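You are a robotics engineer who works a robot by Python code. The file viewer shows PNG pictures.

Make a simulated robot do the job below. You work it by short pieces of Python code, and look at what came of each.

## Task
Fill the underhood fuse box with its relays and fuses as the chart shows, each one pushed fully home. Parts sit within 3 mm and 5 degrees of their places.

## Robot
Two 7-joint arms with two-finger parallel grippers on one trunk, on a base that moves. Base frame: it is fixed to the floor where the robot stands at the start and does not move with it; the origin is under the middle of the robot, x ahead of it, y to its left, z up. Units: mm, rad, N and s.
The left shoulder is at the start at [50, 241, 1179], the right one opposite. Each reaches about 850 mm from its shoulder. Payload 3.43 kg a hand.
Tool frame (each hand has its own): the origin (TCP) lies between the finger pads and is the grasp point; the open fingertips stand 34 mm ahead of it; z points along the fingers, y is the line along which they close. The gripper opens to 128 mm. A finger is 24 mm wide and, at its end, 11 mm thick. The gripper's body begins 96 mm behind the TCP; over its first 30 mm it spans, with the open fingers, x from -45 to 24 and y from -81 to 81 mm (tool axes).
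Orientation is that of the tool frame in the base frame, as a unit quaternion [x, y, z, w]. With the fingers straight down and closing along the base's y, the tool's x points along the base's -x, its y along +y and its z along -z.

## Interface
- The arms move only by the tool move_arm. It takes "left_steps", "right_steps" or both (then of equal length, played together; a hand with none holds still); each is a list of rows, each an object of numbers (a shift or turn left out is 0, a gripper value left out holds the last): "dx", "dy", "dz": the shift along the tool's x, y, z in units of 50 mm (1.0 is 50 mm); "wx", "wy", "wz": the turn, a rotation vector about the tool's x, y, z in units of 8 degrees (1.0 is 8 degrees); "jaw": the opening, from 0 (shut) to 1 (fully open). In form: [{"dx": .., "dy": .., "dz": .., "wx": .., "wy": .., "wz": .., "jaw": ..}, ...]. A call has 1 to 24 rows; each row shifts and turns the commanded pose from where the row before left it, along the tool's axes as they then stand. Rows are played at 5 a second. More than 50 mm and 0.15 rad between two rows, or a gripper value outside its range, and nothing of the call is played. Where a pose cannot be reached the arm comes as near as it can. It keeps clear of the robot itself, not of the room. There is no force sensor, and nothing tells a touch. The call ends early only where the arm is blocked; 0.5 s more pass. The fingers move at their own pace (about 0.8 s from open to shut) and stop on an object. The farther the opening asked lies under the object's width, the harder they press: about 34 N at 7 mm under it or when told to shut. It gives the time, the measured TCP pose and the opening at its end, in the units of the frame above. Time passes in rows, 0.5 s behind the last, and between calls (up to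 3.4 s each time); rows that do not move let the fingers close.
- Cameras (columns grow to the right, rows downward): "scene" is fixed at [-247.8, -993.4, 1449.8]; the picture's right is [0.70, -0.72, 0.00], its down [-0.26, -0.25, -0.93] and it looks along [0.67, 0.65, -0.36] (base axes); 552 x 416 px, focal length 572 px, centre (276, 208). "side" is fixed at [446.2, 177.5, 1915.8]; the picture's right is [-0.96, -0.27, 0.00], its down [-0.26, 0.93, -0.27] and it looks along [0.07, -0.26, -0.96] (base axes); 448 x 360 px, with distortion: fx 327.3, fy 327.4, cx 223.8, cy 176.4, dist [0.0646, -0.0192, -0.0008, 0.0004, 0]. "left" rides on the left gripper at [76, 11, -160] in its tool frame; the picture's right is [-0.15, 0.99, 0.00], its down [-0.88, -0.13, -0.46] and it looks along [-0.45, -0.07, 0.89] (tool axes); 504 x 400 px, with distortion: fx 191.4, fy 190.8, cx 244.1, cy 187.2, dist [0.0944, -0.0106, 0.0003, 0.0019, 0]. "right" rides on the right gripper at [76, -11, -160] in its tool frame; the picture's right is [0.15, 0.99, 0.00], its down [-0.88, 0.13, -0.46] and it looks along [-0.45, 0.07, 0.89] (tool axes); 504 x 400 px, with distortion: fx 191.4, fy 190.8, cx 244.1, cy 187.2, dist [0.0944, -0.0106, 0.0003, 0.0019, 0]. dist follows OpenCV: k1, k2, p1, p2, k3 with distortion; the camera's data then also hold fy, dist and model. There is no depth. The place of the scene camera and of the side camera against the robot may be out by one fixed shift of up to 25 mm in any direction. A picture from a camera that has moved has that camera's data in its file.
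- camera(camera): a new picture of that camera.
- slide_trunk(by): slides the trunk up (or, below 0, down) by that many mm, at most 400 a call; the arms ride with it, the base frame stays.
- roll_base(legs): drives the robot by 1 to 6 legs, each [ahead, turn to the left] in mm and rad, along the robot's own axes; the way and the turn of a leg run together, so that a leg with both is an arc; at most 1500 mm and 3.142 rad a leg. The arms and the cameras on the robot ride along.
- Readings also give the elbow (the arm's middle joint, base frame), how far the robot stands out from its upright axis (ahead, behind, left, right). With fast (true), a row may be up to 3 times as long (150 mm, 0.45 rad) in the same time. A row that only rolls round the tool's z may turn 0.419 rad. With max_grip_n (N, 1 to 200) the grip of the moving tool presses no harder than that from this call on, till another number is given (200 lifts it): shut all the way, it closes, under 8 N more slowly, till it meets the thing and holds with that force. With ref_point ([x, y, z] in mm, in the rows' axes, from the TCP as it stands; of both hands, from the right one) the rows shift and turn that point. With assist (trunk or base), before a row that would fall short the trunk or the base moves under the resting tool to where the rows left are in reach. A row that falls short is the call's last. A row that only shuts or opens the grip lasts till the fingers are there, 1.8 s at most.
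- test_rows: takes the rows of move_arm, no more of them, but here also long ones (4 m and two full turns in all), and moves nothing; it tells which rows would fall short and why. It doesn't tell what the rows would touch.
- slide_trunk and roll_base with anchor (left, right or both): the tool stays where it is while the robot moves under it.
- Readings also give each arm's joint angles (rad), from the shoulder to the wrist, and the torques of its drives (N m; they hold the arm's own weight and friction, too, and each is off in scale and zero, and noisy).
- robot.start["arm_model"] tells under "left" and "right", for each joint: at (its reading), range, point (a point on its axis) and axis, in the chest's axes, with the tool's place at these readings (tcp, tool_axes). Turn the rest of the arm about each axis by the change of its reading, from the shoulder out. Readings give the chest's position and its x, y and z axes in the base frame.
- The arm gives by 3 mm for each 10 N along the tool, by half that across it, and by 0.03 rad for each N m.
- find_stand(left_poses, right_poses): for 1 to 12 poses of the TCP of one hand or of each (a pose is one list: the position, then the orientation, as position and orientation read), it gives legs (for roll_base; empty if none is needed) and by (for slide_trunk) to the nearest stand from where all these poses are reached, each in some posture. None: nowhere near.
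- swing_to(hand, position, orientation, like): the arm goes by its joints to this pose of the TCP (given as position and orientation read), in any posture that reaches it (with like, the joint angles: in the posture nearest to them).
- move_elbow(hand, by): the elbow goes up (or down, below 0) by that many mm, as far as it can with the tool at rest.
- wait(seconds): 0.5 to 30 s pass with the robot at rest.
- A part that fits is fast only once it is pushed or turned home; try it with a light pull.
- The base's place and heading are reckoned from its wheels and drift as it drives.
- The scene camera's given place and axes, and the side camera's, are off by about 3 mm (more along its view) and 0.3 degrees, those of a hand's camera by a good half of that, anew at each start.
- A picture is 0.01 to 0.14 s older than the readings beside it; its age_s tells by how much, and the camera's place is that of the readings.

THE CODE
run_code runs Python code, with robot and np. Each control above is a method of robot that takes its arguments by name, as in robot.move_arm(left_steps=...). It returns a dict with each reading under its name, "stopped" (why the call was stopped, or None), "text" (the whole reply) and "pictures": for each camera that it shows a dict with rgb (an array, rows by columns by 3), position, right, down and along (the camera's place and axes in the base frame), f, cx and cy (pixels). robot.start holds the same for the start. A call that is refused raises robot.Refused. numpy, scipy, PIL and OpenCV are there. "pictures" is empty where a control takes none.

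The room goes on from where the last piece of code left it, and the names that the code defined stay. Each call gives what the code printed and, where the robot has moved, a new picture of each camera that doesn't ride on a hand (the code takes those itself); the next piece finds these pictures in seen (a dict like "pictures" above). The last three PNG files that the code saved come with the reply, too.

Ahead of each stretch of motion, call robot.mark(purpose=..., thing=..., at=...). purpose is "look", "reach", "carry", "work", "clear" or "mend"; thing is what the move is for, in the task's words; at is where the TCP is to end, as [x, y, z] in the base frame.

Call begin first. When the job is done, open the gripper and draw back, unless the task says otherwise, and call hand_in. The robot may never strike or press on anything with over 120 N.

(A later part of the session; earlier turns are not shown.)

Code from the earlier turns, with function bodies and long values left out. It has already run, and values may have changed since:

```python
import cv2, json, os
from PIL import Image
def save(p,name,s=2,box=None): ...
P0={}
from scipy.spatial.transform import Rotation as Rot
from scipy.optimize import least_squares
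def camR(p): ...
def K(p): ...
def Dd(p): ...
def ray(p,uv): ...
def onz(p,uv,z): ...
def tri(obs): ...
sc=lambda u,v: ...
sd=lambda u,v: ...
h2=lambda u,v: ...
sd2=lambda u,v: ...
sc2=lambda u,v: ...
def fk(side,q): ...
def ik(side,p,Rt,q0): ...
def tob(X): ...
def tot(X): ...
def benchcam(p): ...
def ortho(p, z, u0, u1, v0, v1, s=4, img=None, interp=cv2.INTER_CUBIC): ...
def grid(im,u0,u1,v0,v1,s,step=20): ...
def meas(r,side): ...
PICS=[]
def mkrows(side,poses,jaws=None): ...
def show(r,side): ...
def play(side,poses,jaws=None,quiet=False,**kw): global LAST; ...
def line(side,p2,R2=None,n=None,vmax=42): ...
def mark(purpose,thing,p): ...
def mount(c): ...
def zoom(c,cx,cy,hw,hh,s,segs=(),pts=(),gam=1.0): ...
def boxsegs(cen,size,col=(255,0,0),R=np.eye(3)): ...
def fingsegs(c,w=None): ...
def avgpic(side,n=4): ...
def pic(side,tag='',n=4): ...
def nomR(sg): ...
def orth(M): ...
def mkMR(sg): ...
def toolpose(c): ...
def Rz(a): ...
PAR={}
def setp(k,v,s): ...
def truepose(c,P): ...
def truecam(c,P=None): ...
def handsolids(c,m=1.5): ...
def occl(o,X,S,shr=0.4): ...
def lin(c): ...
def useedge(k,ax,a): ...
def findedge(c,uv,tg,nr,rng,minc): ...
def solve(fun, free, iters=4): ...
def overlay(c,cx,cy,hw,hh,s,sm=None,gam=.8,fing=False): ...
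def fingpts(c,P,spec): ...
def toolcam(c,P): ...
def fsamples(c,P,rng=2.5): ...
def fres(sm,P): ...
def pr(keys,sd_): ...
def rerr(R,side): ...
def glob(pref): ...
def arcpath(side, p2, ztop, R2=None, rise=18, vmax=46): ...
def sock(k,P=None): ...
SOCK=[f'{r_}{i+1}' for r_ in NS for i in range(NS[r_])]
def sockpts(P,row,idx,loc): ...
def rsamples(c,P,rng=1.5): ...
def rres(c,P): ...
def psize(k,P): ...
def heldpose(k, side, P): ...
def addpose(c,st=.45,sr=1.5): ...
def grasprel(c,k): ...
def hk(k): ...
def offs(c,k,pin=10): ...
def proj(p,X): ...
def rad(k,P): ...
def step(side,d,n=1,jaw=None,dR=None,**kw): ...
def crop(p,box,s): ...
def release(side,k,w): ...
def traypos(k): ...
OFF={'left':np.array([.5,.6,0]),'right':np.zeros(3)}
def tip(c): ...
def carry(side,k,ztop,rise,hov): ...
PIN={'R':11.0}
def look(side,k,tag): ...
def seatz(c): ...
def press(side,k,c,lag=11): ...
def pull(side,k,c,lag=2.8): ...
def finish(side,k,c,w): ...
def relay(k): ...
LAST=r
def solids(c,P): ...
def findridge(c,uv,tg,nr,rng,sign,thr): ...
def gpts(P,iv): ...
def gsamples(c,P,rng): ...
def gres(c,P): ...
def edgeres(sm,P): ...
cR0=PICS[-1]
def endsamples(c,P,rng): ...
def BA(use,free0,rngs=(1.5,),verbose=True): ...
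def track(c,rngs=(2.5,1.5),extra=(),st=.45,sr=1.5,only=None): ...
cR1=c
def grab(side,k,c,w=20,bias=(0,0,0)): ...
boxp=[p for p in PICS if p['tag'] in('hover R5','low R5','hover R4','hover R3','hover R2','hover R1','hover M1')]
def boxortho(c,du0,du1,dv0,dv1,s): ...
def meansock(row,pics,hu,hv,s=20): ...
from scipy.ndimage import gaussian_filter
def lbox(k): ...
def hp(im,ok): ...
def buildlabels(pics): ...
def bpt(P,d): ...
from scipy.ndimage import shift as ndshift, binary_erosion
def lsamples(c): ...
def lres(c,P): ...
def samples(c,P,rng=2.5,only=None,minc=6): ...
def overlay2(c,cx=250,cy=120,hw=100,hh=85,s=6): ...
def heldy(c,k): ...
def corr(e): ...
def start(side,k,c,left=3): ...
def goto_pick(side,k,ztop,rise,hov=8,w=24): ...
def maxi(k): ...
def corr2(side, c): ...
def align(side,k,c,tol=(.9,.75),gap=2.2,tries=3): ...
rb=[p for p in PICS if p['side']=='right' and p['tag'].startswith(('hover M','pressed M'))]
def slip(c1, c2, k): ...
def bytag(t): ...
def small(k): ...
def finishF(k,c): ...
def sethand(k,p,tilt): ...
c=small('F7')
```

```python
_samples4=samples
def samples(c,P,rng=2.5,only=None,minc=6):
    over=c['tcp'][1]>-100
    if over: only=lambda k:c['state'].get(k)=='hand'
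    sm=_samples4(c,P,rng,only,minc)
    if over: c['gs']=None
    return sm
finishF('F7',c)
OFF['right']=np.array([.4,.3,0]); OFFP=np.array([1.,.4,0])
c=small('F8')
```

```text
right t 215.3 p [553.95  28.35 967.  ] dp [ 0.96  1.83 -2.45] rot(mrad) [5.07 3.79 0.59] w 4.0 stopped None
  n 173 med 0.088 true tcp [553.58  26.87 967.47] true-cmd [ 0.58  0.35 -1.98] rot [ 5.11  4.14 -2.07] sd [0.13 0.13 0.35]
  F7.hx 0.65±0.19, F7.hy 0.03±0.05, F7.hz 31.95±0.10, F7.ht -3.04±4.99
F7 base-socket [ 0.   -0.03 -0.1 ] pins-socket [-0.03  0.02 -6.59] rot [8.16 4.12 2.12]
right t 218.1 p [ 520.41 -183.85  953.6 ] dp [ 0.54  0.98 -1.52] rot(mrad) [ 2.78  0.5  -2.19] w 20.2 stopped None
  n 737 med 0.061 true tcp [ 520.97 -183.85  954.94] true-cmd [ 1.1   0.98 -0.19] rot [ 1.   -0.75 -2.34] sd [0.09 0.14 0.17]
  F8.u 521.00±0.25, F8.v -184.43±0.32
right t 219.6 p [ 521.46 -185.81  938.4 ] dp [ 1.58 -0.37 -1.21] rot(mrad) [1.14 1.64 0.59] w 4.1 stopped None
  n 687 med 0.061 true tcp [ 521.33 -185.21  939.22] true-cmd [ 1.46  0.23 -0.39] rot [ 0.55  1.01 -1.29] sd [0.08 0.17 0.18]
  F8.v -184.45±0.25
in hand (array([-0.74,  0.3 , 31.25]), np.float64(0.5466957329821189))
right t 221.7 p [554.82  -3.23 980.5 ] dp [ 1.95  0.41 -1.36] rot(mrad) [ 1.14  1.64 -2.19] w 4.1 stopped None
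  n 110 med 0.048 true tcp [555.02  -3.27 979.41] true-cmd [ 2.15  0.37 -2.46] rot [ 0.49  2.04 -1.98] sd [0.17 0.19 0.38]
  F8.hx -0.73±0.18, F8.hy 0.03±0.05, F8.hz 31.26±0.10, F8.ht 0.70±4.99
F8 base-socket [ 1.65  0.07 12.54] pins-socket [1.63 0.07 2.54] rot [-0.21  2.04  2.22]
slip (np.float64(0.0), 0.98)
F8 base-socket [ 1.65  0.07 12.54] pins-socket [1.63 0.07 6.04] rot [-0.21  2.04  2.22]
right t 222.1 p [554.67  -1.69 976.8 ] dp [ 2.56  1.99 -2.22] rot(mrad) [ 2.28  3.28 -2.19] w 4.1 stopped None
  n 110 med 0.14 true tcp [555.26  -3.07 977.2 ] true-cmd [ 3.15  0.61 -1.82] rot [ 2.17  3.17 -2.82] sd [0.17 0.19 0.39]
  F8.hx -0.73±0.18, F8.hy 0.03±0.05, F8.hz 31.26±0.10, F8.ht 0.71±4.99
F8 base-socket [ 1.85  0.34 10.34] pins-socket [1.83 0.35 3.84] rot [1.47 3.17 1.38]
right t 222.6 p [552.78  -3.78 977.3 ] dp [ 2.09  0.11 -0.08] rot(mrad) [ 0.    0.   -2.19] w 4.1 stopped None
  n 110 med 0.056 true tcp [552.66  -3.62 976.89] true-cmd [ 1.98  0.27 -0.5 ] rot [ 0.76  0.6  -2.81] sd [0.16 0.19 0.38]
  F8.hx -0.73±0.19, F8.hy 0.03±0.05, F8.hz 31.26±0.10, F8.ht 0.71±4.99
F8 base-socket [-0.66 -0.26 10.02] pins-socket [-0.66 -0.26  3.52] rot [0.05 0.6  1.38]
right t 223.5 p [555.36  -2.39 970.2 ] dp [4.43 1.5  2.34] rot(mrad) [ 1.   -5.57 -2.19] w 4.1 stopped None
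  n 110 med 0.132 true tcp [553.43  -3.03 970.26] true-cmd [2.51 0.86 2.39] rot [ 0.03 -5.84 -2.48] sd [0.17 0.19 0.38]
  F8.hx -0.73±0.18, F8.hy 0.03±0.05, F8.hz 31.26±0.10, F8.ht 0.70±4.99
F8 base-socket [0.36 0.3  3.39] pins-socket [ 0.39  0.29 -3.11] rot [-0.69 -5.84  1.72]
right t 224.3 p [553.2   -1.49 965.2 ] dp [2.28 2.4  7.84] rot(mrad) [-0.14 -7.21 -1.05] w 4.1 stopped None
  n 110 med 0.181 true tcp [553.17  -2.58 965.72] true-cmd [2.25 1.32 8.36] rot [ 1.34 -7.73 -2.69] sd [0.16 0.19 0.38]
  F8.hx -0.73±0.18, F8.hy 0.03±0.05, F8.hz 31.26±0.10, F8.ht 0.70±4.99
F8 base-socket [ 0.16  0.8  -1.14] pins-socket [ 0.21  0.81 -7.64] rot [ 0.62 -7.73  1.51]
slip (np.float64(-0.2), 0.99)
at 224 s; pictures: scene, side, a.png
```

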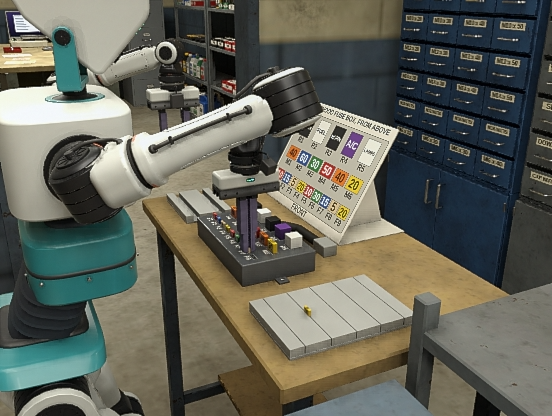

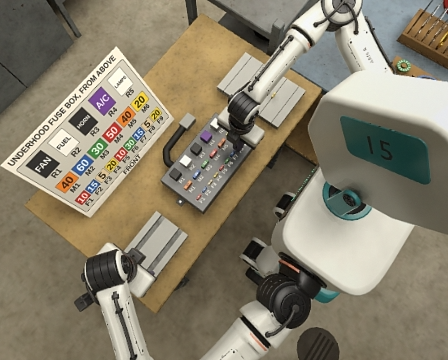

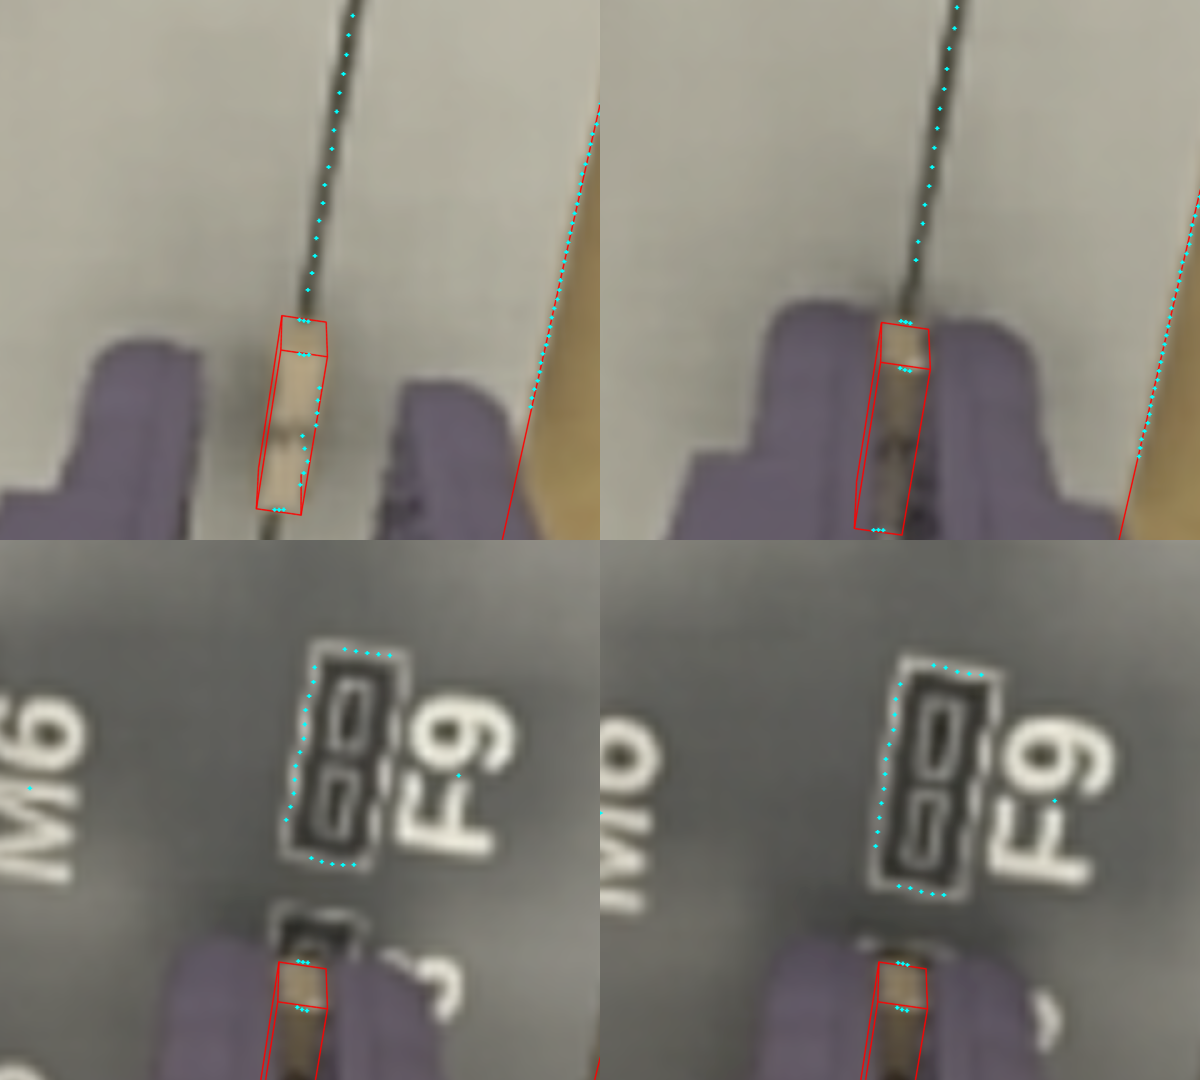

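```python
cF8=c
samples_boxonly=samples; samples=_samples4
use=[cR0,cR1,PICS[44]]+[bytag(t) for t in['hover M1','hover M3','hover M5','hover M6','pressed M6','hover F1','hover F4','hover F6','pressed F6','hover F7','pressed F7','hover F8','pressed F8','closed F8','closed F7','closed F4','closed M6']]
BA(use,glob(['ft.'])+['right.rx','right.ry','right.rz','right.tx','right.ty','right.tz'],rngs=(1.5,))
for k in['M6','F6','F7','F8']: offs(bytag('pressed '+k),k,PIN[k[0]])
for k in['M6','F7','F8']: print(k,grasprel(bytag('closed '+k),k),PAR[k+'.hz'])
```

```text
ft.u 620.58±0.06, ft.v -234.73±0.06, ft.a -3.08±0.49, ft.z 902.25±0.25, ft.su 255.27±0.11, ft.sv 169.28±0.10, ft.p 49.90±0.04, ft.du 0.02±0.05, ft.gz -0.06±0.09, right.rx 2.17±0.71, right.ry -1.34±0.80, right.rz -1.02±0.49, right.tx 0.53±0.18, right.ty 0.79±0.16, right.tz -0.11±0.17
42 over fuse tray 1217 0.099 [-0.46  1.05 -0.49  0.84  1.    0.5 ]
43 hover pick M1 1605 0.114 [ 0.71  0.54  0.67  0.21  0.85 -0.02]
44 closed M1 1471 0.112 [-0.41  1.41 -0.63 -0.49  0.01  0.16]
45 hover M1 465 0.05 [ 0.05 -0.61  0.86 -1.38  0.26  1.22]
64 hover M3 465 0.048 [ 0.07 -0.43 -0.73 -0.85 -0.77 -0.35]
80 hover M5 266 0.065 [ 0.2   0.1  -0.36 -0.07  1.38 -0.43]
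87 hover M6 370 0.089 [-0.44  0.75 -0.29  1.9  -0.2   0.66]
90 pressed M6 324 0.094 [-0.27 -0.41 -0.74 -0.02 -0.7   0.95]
94 hover F1 282 0.052 [-0.5   0.25 -0.28  0.    0.65  0.18]
117 hover F4 302 0.038 [-0.63 -0.14  0.39 -1.23  0.62 -0.64]
132 hover F6 253 0.035 [-0.57 -0.4   0.21 -0.26 -0.   -0.37]
135 pressed F6 254 0.044 [ 0.17 -0.29 -0.73  0.46  0.74 -0.4 ]
139 hover F7 198 0.065 [-0.83 -1.3   0.32 -0.58 -0.51  0.46]
142 pressed F7 173 0.074 [ 1.   -0.19  0.41  0.21  0.48  1.25]
146 hover F8 114 0.049 [-1.18 -0.23  1.03  0.59  0.06 -0.16]
150 pressed F8 110 0.129 [ 0.2  -0.76 -0.36 -1.4  -0.04  0.68]
145 closed F8 687 0.059 [-1.09  0.29 -0.22  0.99 -0.34  1.5 ]
138 closed F7 717 0.053 [-0.3   0.83 -0.08  0.92 -0.16 -0.46]
116 closed F4 1008 0.075 [-0.82  0.64 -0.5  -0.42 -1.27  1.58]
86 closed M6 626 0.086 [-0.3   2.29 -0.11 -0.25  1.03  0.55]
M6 base-socket [ 0.29  1.16 -0.45] pins-socket [  0.37   1.17 -13.15] rot [ 0.78 -6.96  0.63]
F6 base-socket [0.12 0.59 0.36] pins-socket [ 0.13  0.6  -6.14] rot [ 1.61 -2.24  0.1 ]
F7 base-socket [ 0.14  0.43 -0.65] pins-socket [ 0.15  0.45 -7.15] rot [ 3.7  -2.48  1.05]
F8 base-socket [ 0.22  1.09 -1.19] pins-socket [ 0.27  1.09 -7.69] rot [ 0.7  -7.69  1.64]
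M6 (array([ 0.48,  0.66, 29.87]), np.float64(2.1838274510417905)) 30.310040940262567
F7 (array([ 1.06, -0.34, 31.38]), np.float64(-3.070976665074342)) 31.95004984122249
F8 (array([-0.42,  0.47, 30.68]), np.float64(0.7092706095098814)) 31.255687343804983
at 224 s; pictures: none, as the robot has not moved
```

```python
def sethand(k,p,tilt):
    setp(k+'.hx',p[0],.2); setp(k+'.hy',0.16,.05); setp(k+'.hz',p[2],.1); setp(k+'.ht',tilt,5)
sethand('F8',*grasprel(bytag('closed F8'),'F8'))
track(cF8,extra=hk('F8')); cF8['b'],cF8['t']=offs(cF8,'F8',6.5)
zc=cF8['tcp'][2]
c=pull('right','F8',cF8,2.4); print('reading rose by',c['tcp'][2]-zc)
assert c['tcp'][2]-zc<.5
release('right','F8',20)
OFF['right']=np.array([1.2,.6,0]); OFFP=np.array([.9,.7,0])
c=small('F9')
```

```text
n 110 med 0.13 true tcp [553.23  -2.31 965.69] true-cmd [2.31 1.58 8.32] rot [ 1.41 -7.7  -2.56] sd [0.16 0.19 0.37]
  F8.hx -0.39±0.18, F8.hy 0.16±0.05, F8.hz 30.68±0.10, F8.ht 0.80±4.99
F8 base-socket [ 0.08  0.73 -0.6 ] pins-socket [ 0.13  0.74 -7.1 ] rot [ 0.59 -7.7   1.64]
right t 224.9 p [553.43  -1.51 965.4 ] dp [ 2.51  2.38 -2.69] rot(mrad) [-1.14 -1.64 -2.19] w 4.1 stopped None
  n 110 med 0.067 true tcp [553.56  -2.32 965.67] true-cmd [ 2.64  1.58 -2.42] rot [ 0.5  -1.31 -2.28] sd [0.16 0.18 0.37]
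  F8.hx -0.39±0.18, F8.hy 0.16±0.05, F8.hz 30.68±0.10, F8.ht 0.81±4.99
F8 base-socket [ 0.18  0.69 -0.62] pins-socket [ 0.19  0.69 -7.12] rot [-0.32 -1.31  1.91]
reading rose by 0.1999999999999318
right t 228.0 p [ 569.21 -236.76  954.7 ] dp [-0.48 -1.37 -0.86] rot(mrad) [ 0.    0.   -2.19] w 19.9 stopped None
  n 835 med 0.061 true tcp [ 569.7  -235.66  954.68] true-cmd [ 0.01 -0.27 -0.88] rot [ 2.32 -0.57 -1.43] sd [0.1  0.09 0.14]
  F9.u 570.70±0.25, F9.v -234.61±0.32
right t 229.4 p [ 570.69 -233.86  939.2 ] dp [ 0.02  0.56 -1.54] rot(mrad) [0.   0.   0.59] w 3.9 stopped None
  n 860 med 0.053 true tcp [ 571.12 -232.87  939.77] true-cmd [ 0.45  1.55 -0.98] rot [ 1.12 -0.64 -1.03] sd [0.09 0.07 0.12]
  F9.v -234.52±0.27
in hand (array([ 1.69,  0.44, 31.36]), np.float64(1.1182974983228322))
right t 231.6 p [551.74 -30.84 982.8 ] dp [-0.2  -0.26  0.83] rot(mrad) [0.   0.   0.59] w 3.9 stopped None
  n 324 med 0.089 true tcp [551.67 -30.09 981.81] true-cmd [-0.28  0.49 -0.16] rot [ 1.08  0.55 -1.58] sd [0.17 0.14 0.27]
  F9.hx 1.61±0.19, F9.hy 0.16±0.05, F9.hz 31.35±0.10, F9.ht 1.20±5.00
F9 base-socket [-1.66 -0.01 14.85] pins-socket [-1.67 -0.01  4.85] rot [-0.12  0.55  2.62]
slip (np.float64(-0.5), 0.94)
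F9 base-socket [-1.66 -0.01 14.85] pins-socket [-1.67 -0.01  8.35] rot [-0.12  0.55  2.62]
right t 232.2 p [551.56 -30.05 977.1 ] dp [-1.32  0.58  0.28] rot(mrad) [0.   0.   0.59] w 3.9 stopped None
  n 314 med 0.072 true tcp [551.94 -30.13 976.2 ] true-cmd [-0.93  0.5  -0.62] rot [ 1.38  0.55 -1.52] sd [0.16 0.14 0.25]
  F9.hx 1.64±0.19, F9.hy 0.16±0.05, F9.hz 31.36±0.10, F9.ht 1.15±5.00
F9 base-socket [-1.39 -0.06  9.23] pins-socket [-1.39 -0.05  2.73] rot [0.23 0.55 2.68]
right t 232.8 p [553.19 -29.55 975.6 ] dp [-0.68  1.07 -0.69] rot(mrad) [0.   0.   0.59] w 3.9 stopped None
  n 317 med 0.068 true tcp [553.62 -30.2  976.16] true-cmd [-0.25  0.43 -0.13] rot [ 1.48  0.54 -0.8 ] sd [0.16 0.14 0.25]
  F9.hx 1.63±0.19, F9.hy 0.16±0.05, F9.hz 31.36±0.10, F9.ht 1.16±5.00
F9 base-socket [ 0.29 -0.12  9.19] pins-socket [ 0.28 -0.12  2.69] rot [0.32 0.54 3.4 ]
right t 233.7 p [552.74 -30.36 970.4 ] dp [-1.13  0.27  2.43] rot(mrad) [ 2.78  0.5  -2.19] w 3.9 stopped None
  n 281 med 0.091 true tcp [553.51 -30.17 970.8 ] true-cmd [-0.36  0.46  2.83] rot [ 2.09  0.76 -2.43] sd [0.17 0.13 0.29]
  F9.hx 1.67±0.20, F9.hy 0.16±0.05, F9.hz 31.36±0.10, F9.ht 1.15±5.00
F9 base-socket [ 0.17 -0.11  3.83] pins-socket [ 0.16 -0.1  -2.67] rot [0.94 0.76 1.76]
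right t 234.4 p [553.16 -29.77 967.9 ] dp [-0.7   0.85 10.43] rot(mrad) [ 3.29 -2.28 -1.05] w 3.9 stopped None
  n 281 med 0.084 true tcp [553.46 -30.27 967.51] true-cmd [-0.4   0.35 10.04] rot [ 3.56 -0.8  -2.47] sd [0.17 0.13 0.3 ]
  F9.hx 1.70±0.19, F9.hy 0.16±0.05, F9.hz 31.36±0.10, F9.ht 1.15±5.00
F9 base-socket [ 0.18 -0.19  0.53] pins-socket [ 0.19 -0.17 -5.97] rot [ 2.41 -0.8   1.72]
slip (np.float64(0.0), 1.0)
at 234 s; pictures: scene, side, a.png
```

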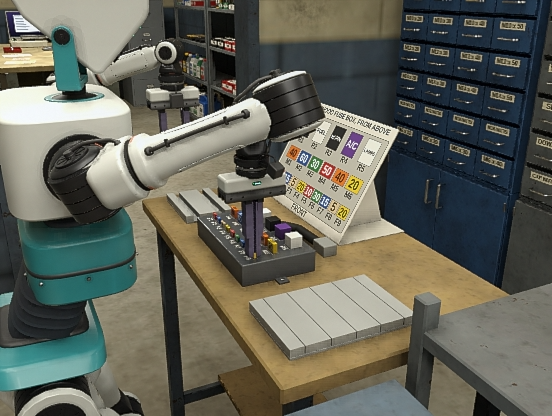

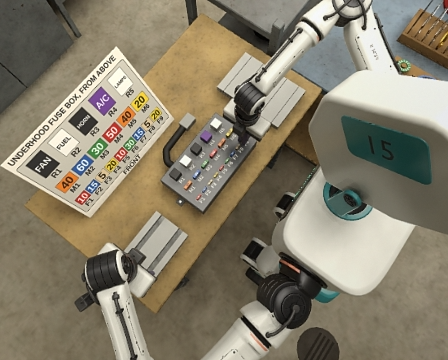

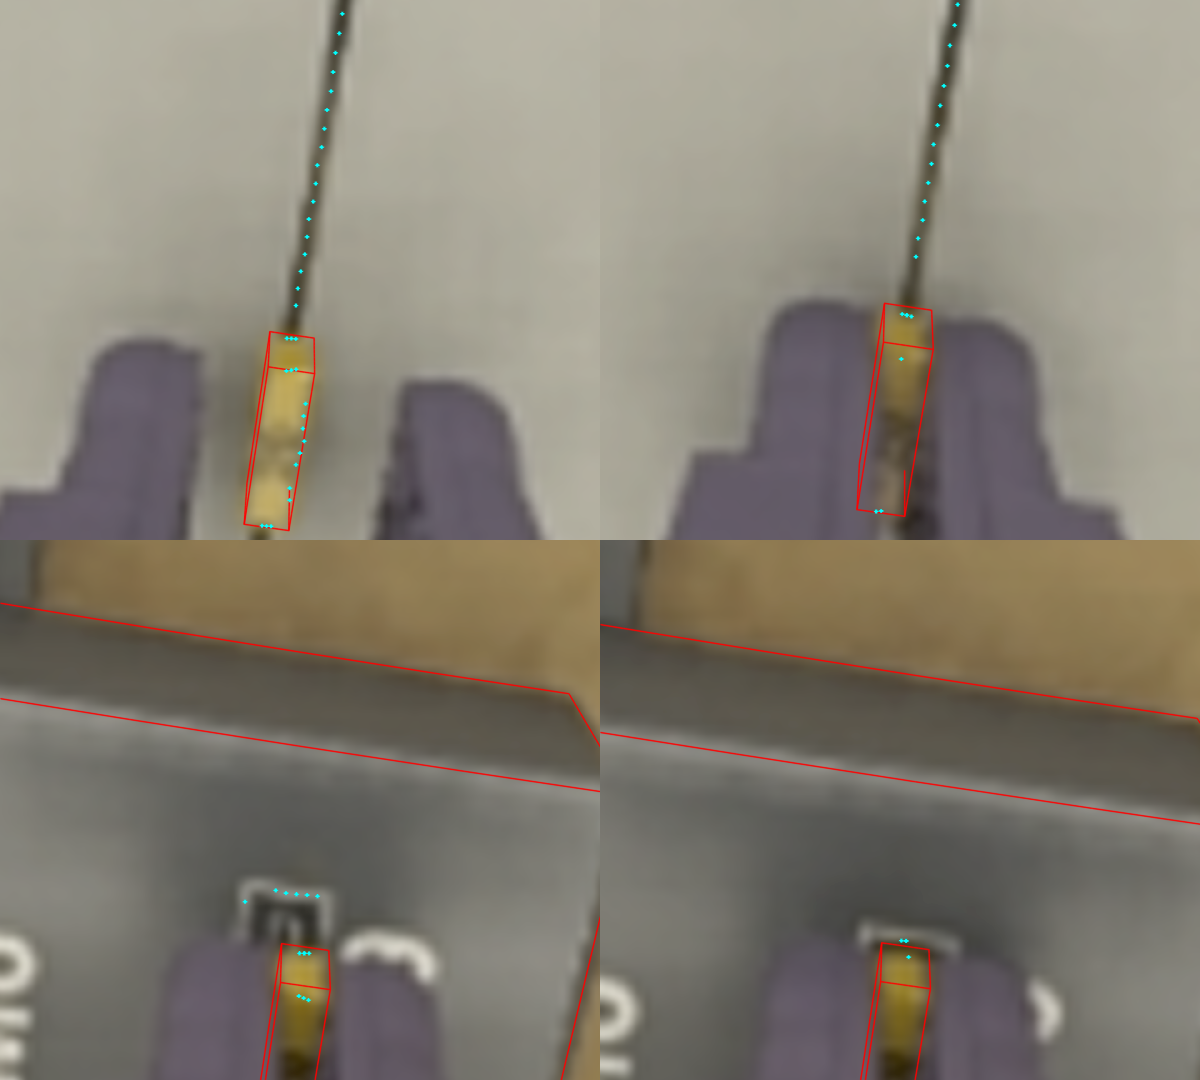

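```python
finishF('F9',c)
end=np.array([500,-170,1130.]); mark('clear','fuse box',end)
poses=arcpath('right',end,1132,rise=25)
play('right',poses,[20,20]+[128]*(len(poses)-2))
print(LAST['text'])
cS=avgpic('scene',6); cT=avgpic('side',6); cR=pic('right','final')
save(cS,'a.png',10,(190,190,325,290))
B=(500,700,-80,250)
Image.fromarray(ortho(cT,940,490,700,-80,260,s=4)).save('b.png')
save(cR,'c.png',2.5)
```

```text
right t 235.1 p [553.44 -29.67 967.9 ] dp [-0.42  0.96 -2.01] rot(mrad) [ 0.64  4.42 -2.19] w 3.9 stopped None
  n 282 med 0.076 true tcp [553.65 -30.16 967.09] true-cmd [-0.21  0.46 -2.82] rot [ 1.05  5.   -2.18] sd [0.17 0.13 0.29]
  F9.hx 1.63±0.19, F9.hy 0.16±0.05, F9.hz 31.35±0.10, F9.ht 1.12±5.00
F9 base-socket [ 0.15 -0.1   0.12] pins-socket [ 0.12 -0.1  -6.38] rot [-0.06  5.    2.02]
right t 238.2 p [ 500.77 -169.49 1130.3 ] dp [0.77 0.51 0.3 ] rot(mrad) [ 6.57 -4.57 -1.05] w 128.1 stopped None
clock: 238.2
left_position: [662.1, 234.1, 1059.6]
left_orientation: [0.822, 0.569, -0.001, 0.001]
left_gripper_width: 43.9
left_joint angles: [1.899, 1.414, -1.527, 2.014, 1.784, -1.878, -0.937]
left_joint torques: [6.89, -4.07, 4.76, -0.25, -0.03, -0.18, 0.22]
left_elbow: [491.5, 463.0, 1200.0]
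right_position: [410.3, -333.4, 1130.3]
right_orientation: [-0.57, 0.821, 0.0, 0.004]
right_gripper_width: 128.1
right_joint angles: [2.372, 0.998, -1.792, 2.147, 2.178, -1.721, -0.424]
right_joint torques: [7.82, -4.31, 4.32, -3.63, 0.09, -0.13, 0.06]
right_elbow: [192.0, -530.4, 1306.3]
right joints allow a turn about the tool's z of: [3.665, -2.618]
trunk travel left (down, up): [-350.0, 51.0]
robot x, y, heading: [196.7, -8.1, -0.355]
stands out: [420.0, 280.0, 606.0, 554.0]
chest position: [191.1, -7.5, 1178.4]
chest axes: [[0.9365, -0.3506, 0.0], [0.3506, 0.9365, 0.0], [0.0, 0.0, 1.0]]
at 238 s; pictures: scene, side, a.png, b.png, c.png
```

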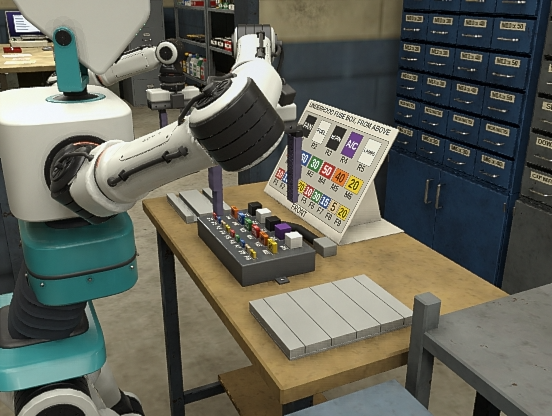

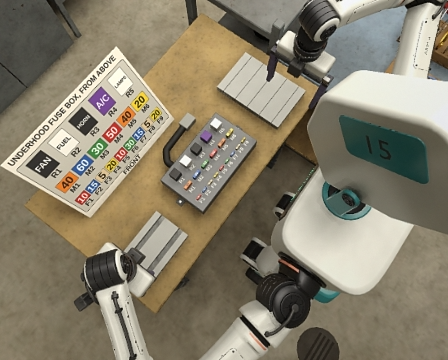

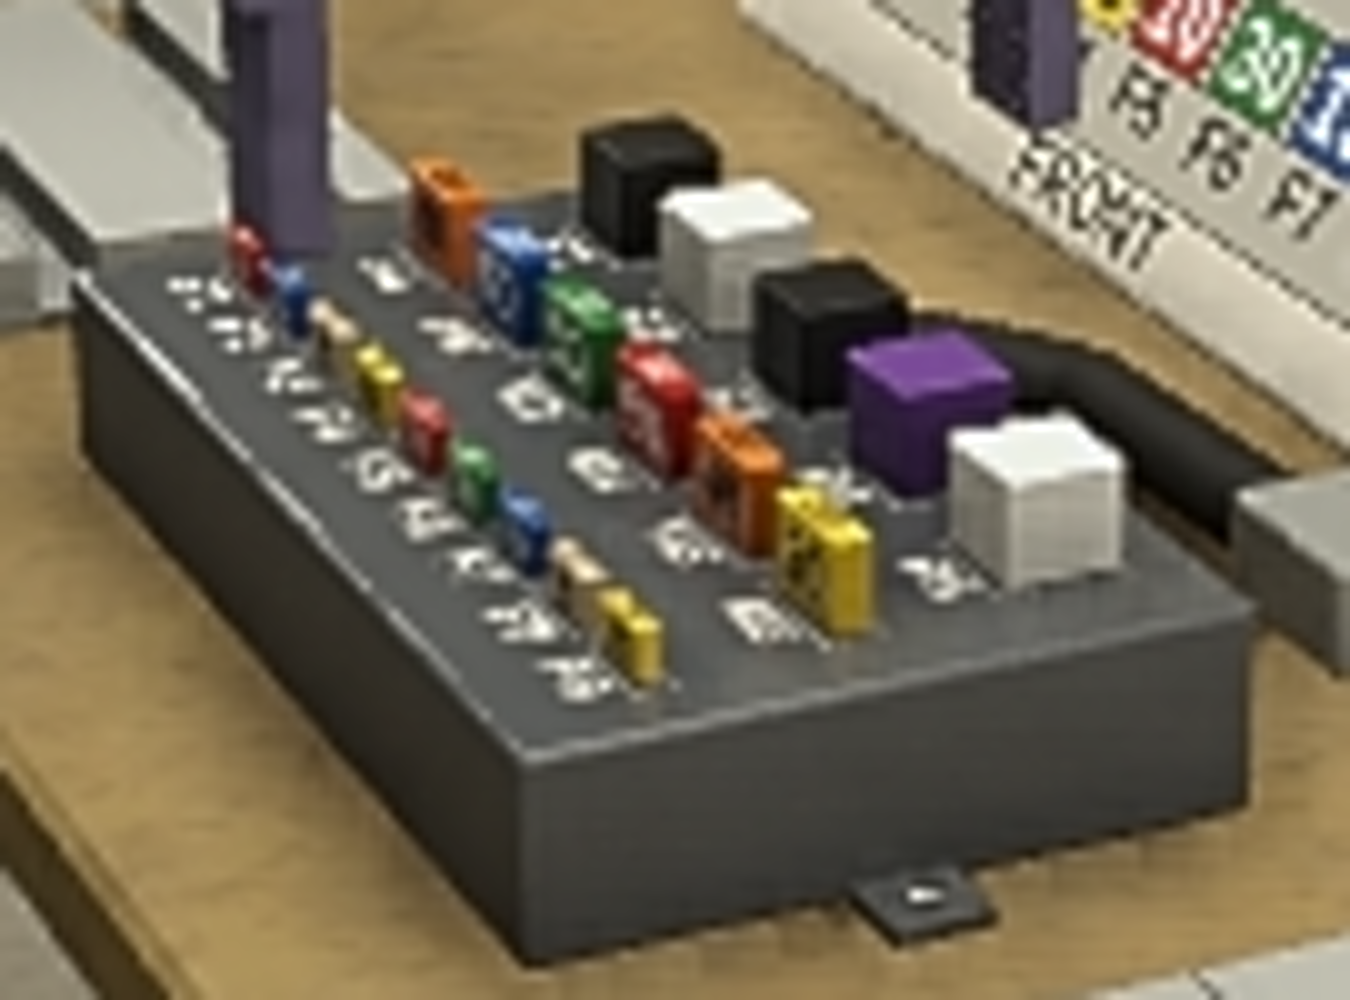

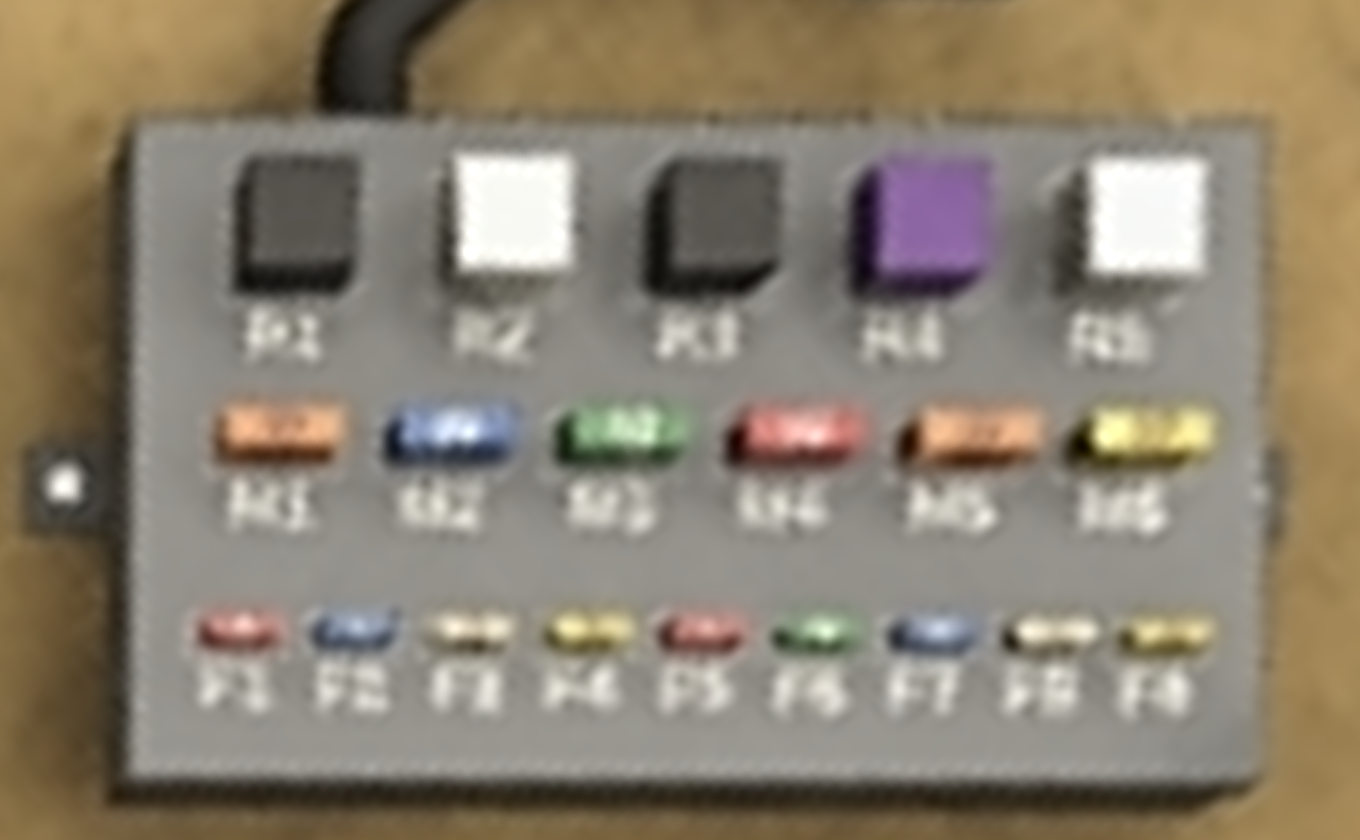

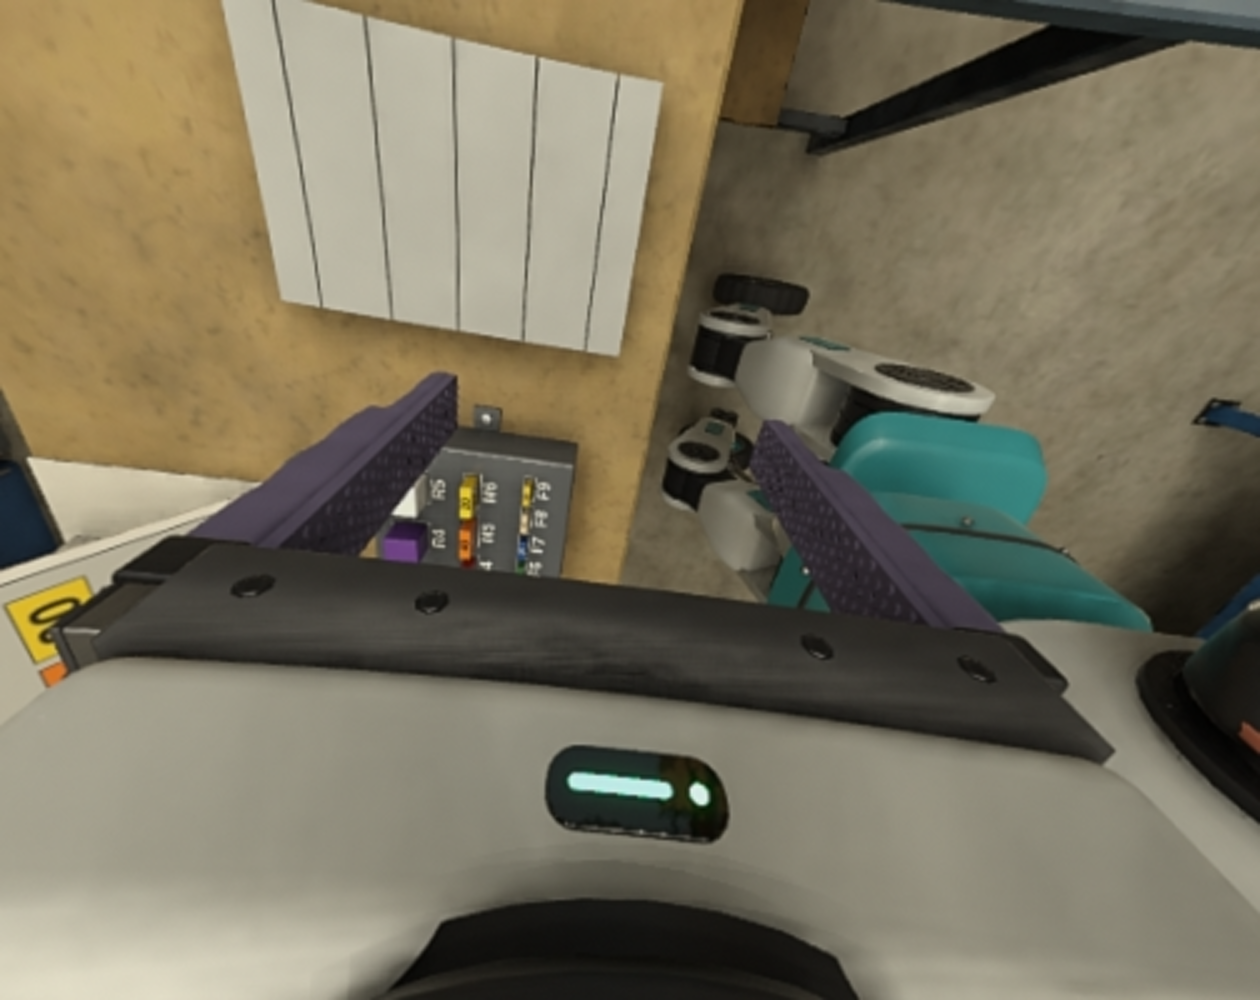

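```python
# refine the scene camera on the box and tray corners, then overlay the fully seated model
S=solids(cR,PAR)
def corner(k,a): cen,R,sz=S[k]; return cen+R@(np.array(a)*sz/2)
def camadj(c,x):
    q=dict(c); M=camR(c)@Rot.from_rotvec(x[3:6]/1000).as_matrix(); q['right'],q['down'],q['along']=M; q['position']=c['position']+x[:3]; return q
z10=lambda u,v:(190+(u+.5)/10-.5,190+(v+.5)/10-.5)
obs=[(corner('box',(-1,1,1)),z10(75,280)),(corner('box',(-1,-1,1)),z10(528,762)),(corner('box',(1,-1,1)),z10(1252,605)),(corner('ft',(-1,1,1)),sc(437,888)),(corner('ft',(-1,-1,1)),sc(601,1083))]
f=lambda x:np.r_[np.concatenate([proj(camadj(cS,x),X)[0]-uv for X,uv in obs])/.4,x[:3]/15,x[3:]/5]
x=least_squares(f,np.zeros(6)).x; q=camadj(cS,x)
res={}
for it in range(2):
    rows=[]
    for k in SOCK:
        cen,R,sz=S[k]; oth={kk:(a,b,s+2) for kk,(a,b,s) in S.items() if kk!=k and kk in SOCK}
        X=np.array([cen+R@(np.array([1,t,1])*sz/2) for t in np.linspace(-.6,.6,7)]+[cen+R@(np.array([t,-1,-1])*sz/2) for t in np.linspace(-.3,.3,3)])
        ok=~occl(q['position'],X,oth,0); uv=proj(q,X); tg=np.vstack([proj(q,X[:7]+R[:,1]*.1),proj(q,X[7:]+R[:,0]*.1)])-uv; tg/=np.linalg.norm(tg,axis=1,keepdims=True); nr=np.c_[-tg[:,1],tg[:,0]]
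        off,con,bi,g=findedge(cS,uv,tg*.5,nr,1.5,6); dz=off/((proj(q,X+[0,0,1])-uv)*nr).sum(1); ok&=g
        res[k]=(np.median(dz[:7][ok[:7]]) if ok[:7].any() else np.nan,np.median(dz[7:][ok[7:]]) if ok[7:].any() else np.nan)
for row in'RMF': print(row,'top edge',np.array([res[k][0] for k in SOCK if k[0]==row]),'bottom edge',np.array([res[k][1] for k in SOCK if k[0]==row]))
segs=[]
for k in SOCK:
    cen,R,sz=S[k]
    for a,b,col in boxsegs(cen,sz,(0,255,255),R):
        if not occl(q['position'],np.array([(a+b)/2]),{kk:v for kk,v in S.items() if kk in SOCK})[0]: segs.append((a,b,col))
Image.fromarray(zoom(q,258,230,52,34,13,segs)).save('a.png')
Image.fromarray(np.hstack([crop(P0['side'],(0,10,330,320),2),crop(cT,(0,10,330,320),2)])).save('b.png')
```

```text
R top edge [ 0.28  1.56 -0.18  0.99  1.54] bottom edge [ nan  nan 2.26 2.89 3.  ]
M top edge [-3.03  2.64  2.77  2.28  2.3   1.96] bottom edge [-1.32  2.03  3.04  3.16  1.77  3.24]
F top edge [ 0.86 -2.33 -0.92 -0.53 -3.59 -2.82 -3.93  2.69  3.03] bottom edge [ 1.64  2.36   nan   nan  2.13 -2.55  2.09  2.17   nan]
at 238 s; pictures: a.png, b.png
```

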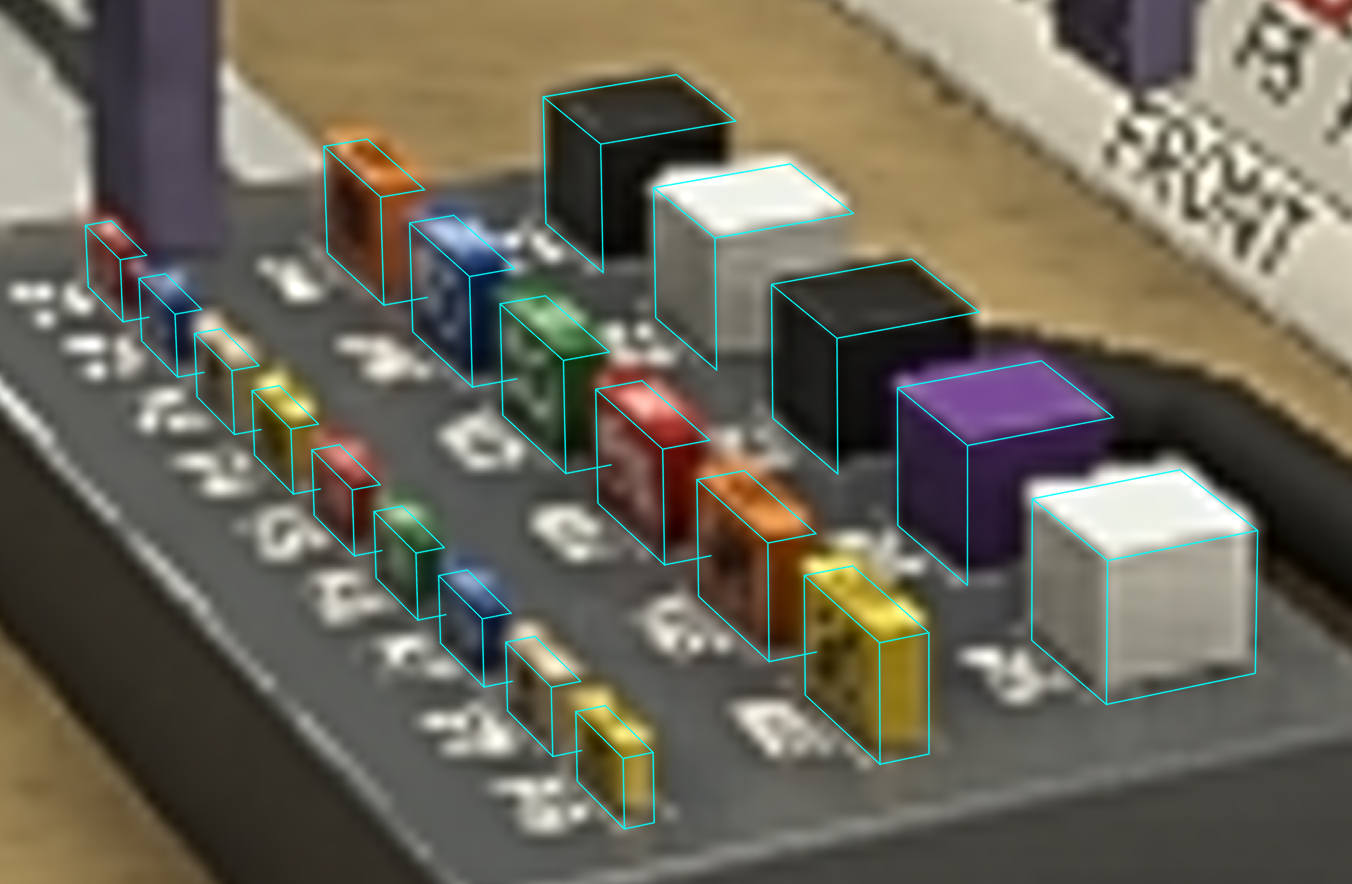

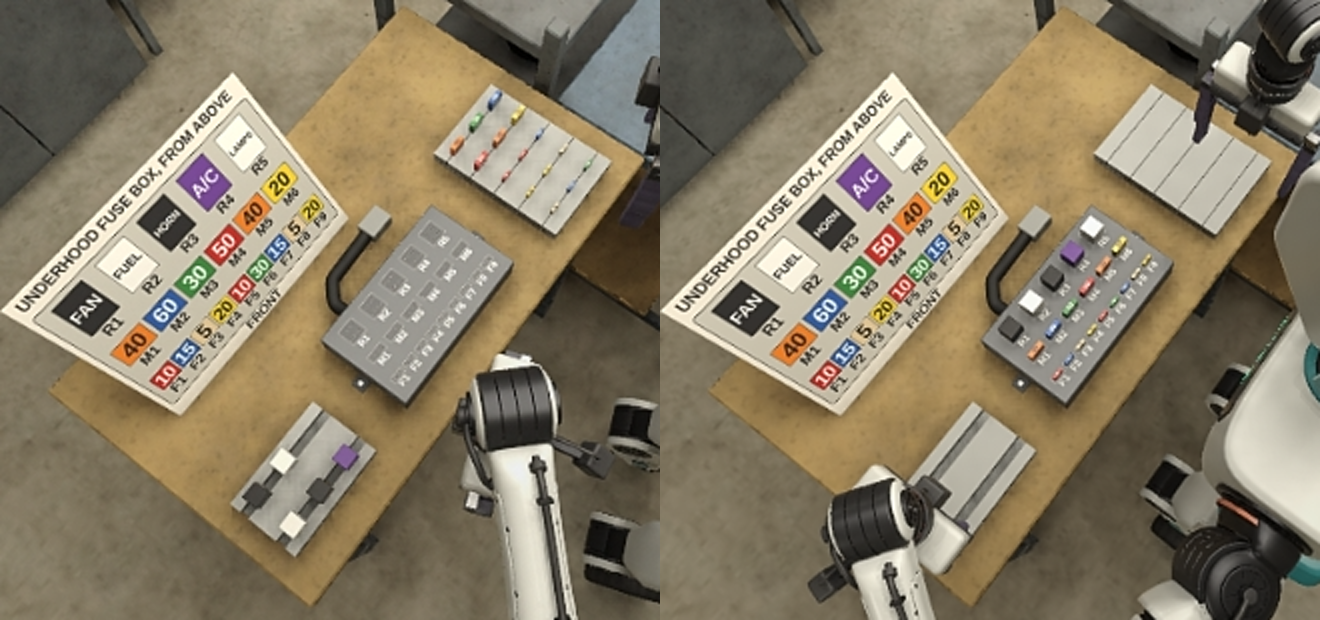

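```python
# top-face texture from the close hand pictures, rendered into the scene camera and matched to the start picture
s=2; acc=0; wt=0
for p in boxp+rb:
    im,ok,rs_=boxortho(p,-78,78,-138,138,s); w=ok*rs_
    h=im-gaussian_filter(im*ok,5*s)/(gaussian_filter(ok*1.,5*s)+1e-6); acc=acc+w*h; wt=wt+w
T=(acc/(wt+1e-6)).astype(np.float32)
S0=benchcam(P0['scene'])
def render(q,ss=4):
    xs,ys=np.meshgrid(195+(np.arange(125*ss)+.5)/ss-.5,203+(np.arange(70*ss)+.5)/ss-.5)
    X=onz(q,np.c_[xs.ravel(),ys.ravel()],PAR['box.z']); L=(X-[PAR['box.u'],PAR['box.v'],0])@Rz(PAR['box.a']/1000)
    mx=((138-L[:,1])*s-.5).reshape(xs.shape).astype(np.float32); my=((78-L[:,0])*s-.5).reshape(xs.shape).astype(np.float32)
    a=cv2.remap(T,mx,my,cv2.INTER_LINEAR); m=cv2.remap(np.ones_like(T),mx,my,cv2.INTER_LINEAR)
    return cv2.resize(a,(125,70),interpolation=cv2.INTER_AREA),cv2.resize(m,(125,70),interpolation=cv2.INTER_AREA)>.99
I=S0['rgb'].astype(np.float32).mean(2)[203:273,195:320]; _,m=render(camadj(S0,x)); m=binary_erosion(m,iterations=1)
def hp2(a): return (gaussian_filter(a*m,.7)/(gaussian_filter(m*1.,.7)+1e-6)-gaussian_filter(a*m,2.5)/(gaussian_filter(m*1.,2.5)+1e-6))[m]
Ih=hp2(I); Ih/=Ih.std()
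def g(y):
    a=hp2(render(camadj(S0,x+y))[0]); return np.r_[a/a.std()-Ih,y[:3]/5,y[3:]/3]
sol=least_squares(g,np.zeros(6)+.01,diff_step=None,x_scale=1,jac=lambda y:np.array([(g(y+.3*e)-g(y-.3*e))/.6 for e in np.eye(6)]).T)
print('corr before/after',1-np.mean(g(np.zeros(6))[:-6]**2)/2,1-np.mean(sol.fun[:-6]**2)/2)
q2=camadj(cS,x+sol.x); print('shift px at box centre',proj(q2,sock('M3'))-proj(q,sock('M3')))
segs=[]
for k in SOCK:
    cen,R,sz=S[k]
    for a,b,col in boxsegs(cen,sz,(0,255,255),R):
        if not occl(q2['position'],np.array([(a+b)/2]),{kk:v for kk,v in S.items() if kk in SOCK})[0]: segs.append((a,b,col))
    oth={kk:(a,b,s_+2) for kk,(a,b,s_) in S.items() if kk!=k and kk in SOCK}
    X=np.array([cen+R@(np.array([1,t,1])*sz/2) for t in np.linspace(-.6,.6,7)]+[cen+R@(np.array([t,-1,-1])*sz/2) for t in np.linspace(-.3,.3,3)])
    ok=~occl(q2['position'],X,oth,0); uv=proj(q2,X); tg=np.vstack([proj(q2,X[:7]+R[:,1]*.1),proj(q2,X[7:]+R[:,0]*.1)])-uv; tg/=np.linalg.norm(tg,axis=1,keepdims=True); nr=np.c_[-tg[:,1],tg[:,0]]
    off,con,bi,gg=findedge(cS,uv,tg*.5,nr,1.,6); dz=off/((proj(q2,X+[0,0,1])-uv)*nr).sum(1); ok&=gg
    res[k]=(np.median(dz[:7][ok[:7]]) if ok[:7].any() else np.nan,np.median(dz[7:][ok[7:]]) if ok[7:].any() else np.nan)
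for row in'RMF': print(row,'top edge',np.array([res[k][0] for k in SOCK if k[0]==row]),'bottom edge',np.array([res[k][1] for k in SOCK if k[0]==row]))
Image.fromarray(zoom(q2,258,230,52,34,13,segs)).save('a.png')
```

```text
corr before/after 0.5547608025072863 0.8380427914627531
shift px at box centre [[-0.1  -0.82]]
R top edge [-1.51 -0.29 -1.9  -0.96 -0.22] bottom edge [ nan 0.47 0.45 1.14 1.42]
M top edge [-0.14  0.56  0.76  0.19  0.1  -0.1 ] bottom edge [  nan -0.06  0.91  1.06 -0.36  1.43]
F top edge [-1.22  1.3  -0.2   0.38  0.83  0.34  1.03 -0.49 -0.63] bottom edge [-0.75 -0.05 -0.89 -0.08 -0.21  0.8  -0.29 -0.48  1.28]
at 238 s; pictures: a.png
```

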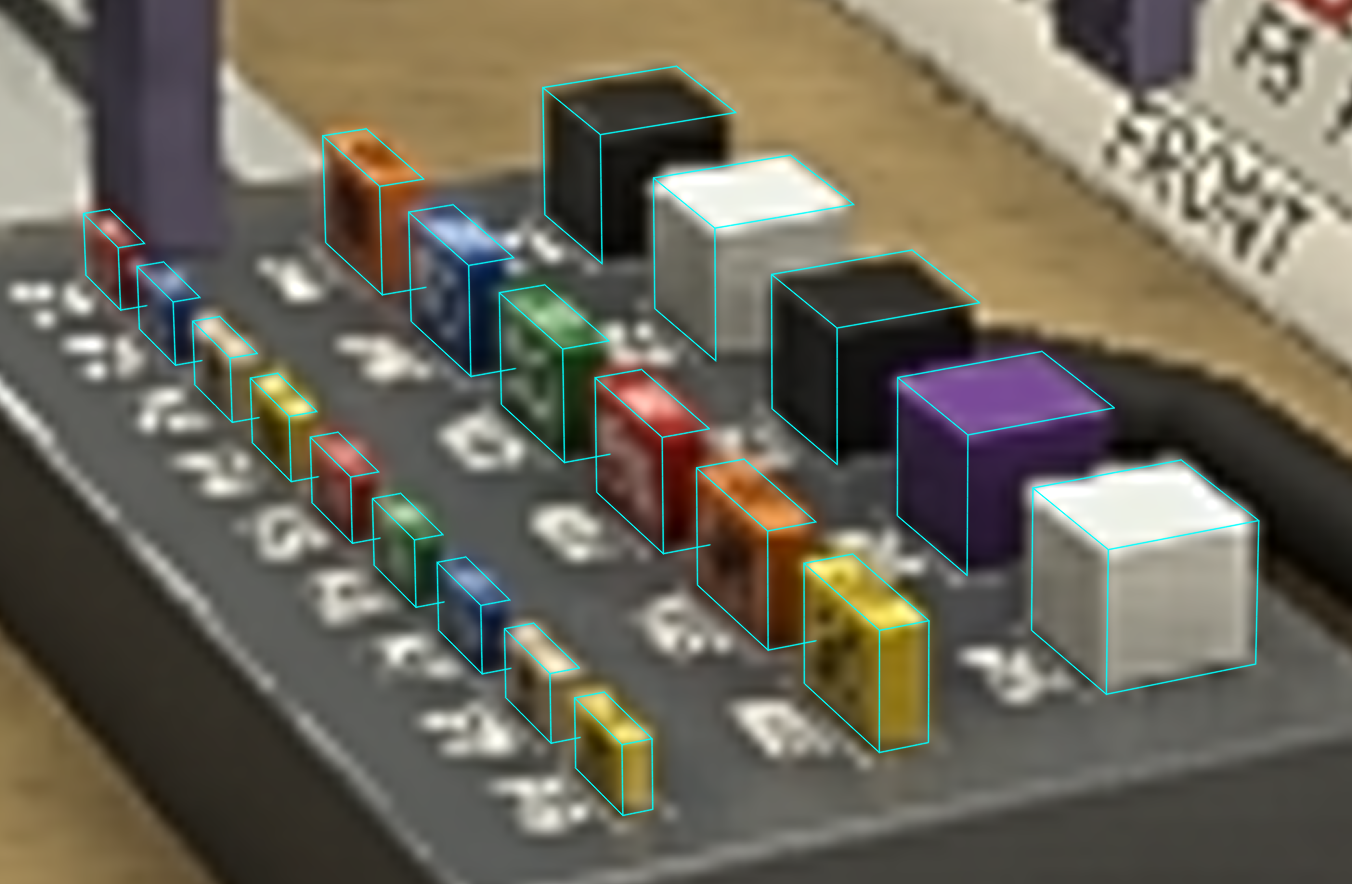

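Request:
hand_in()

```text
Handed in.
```

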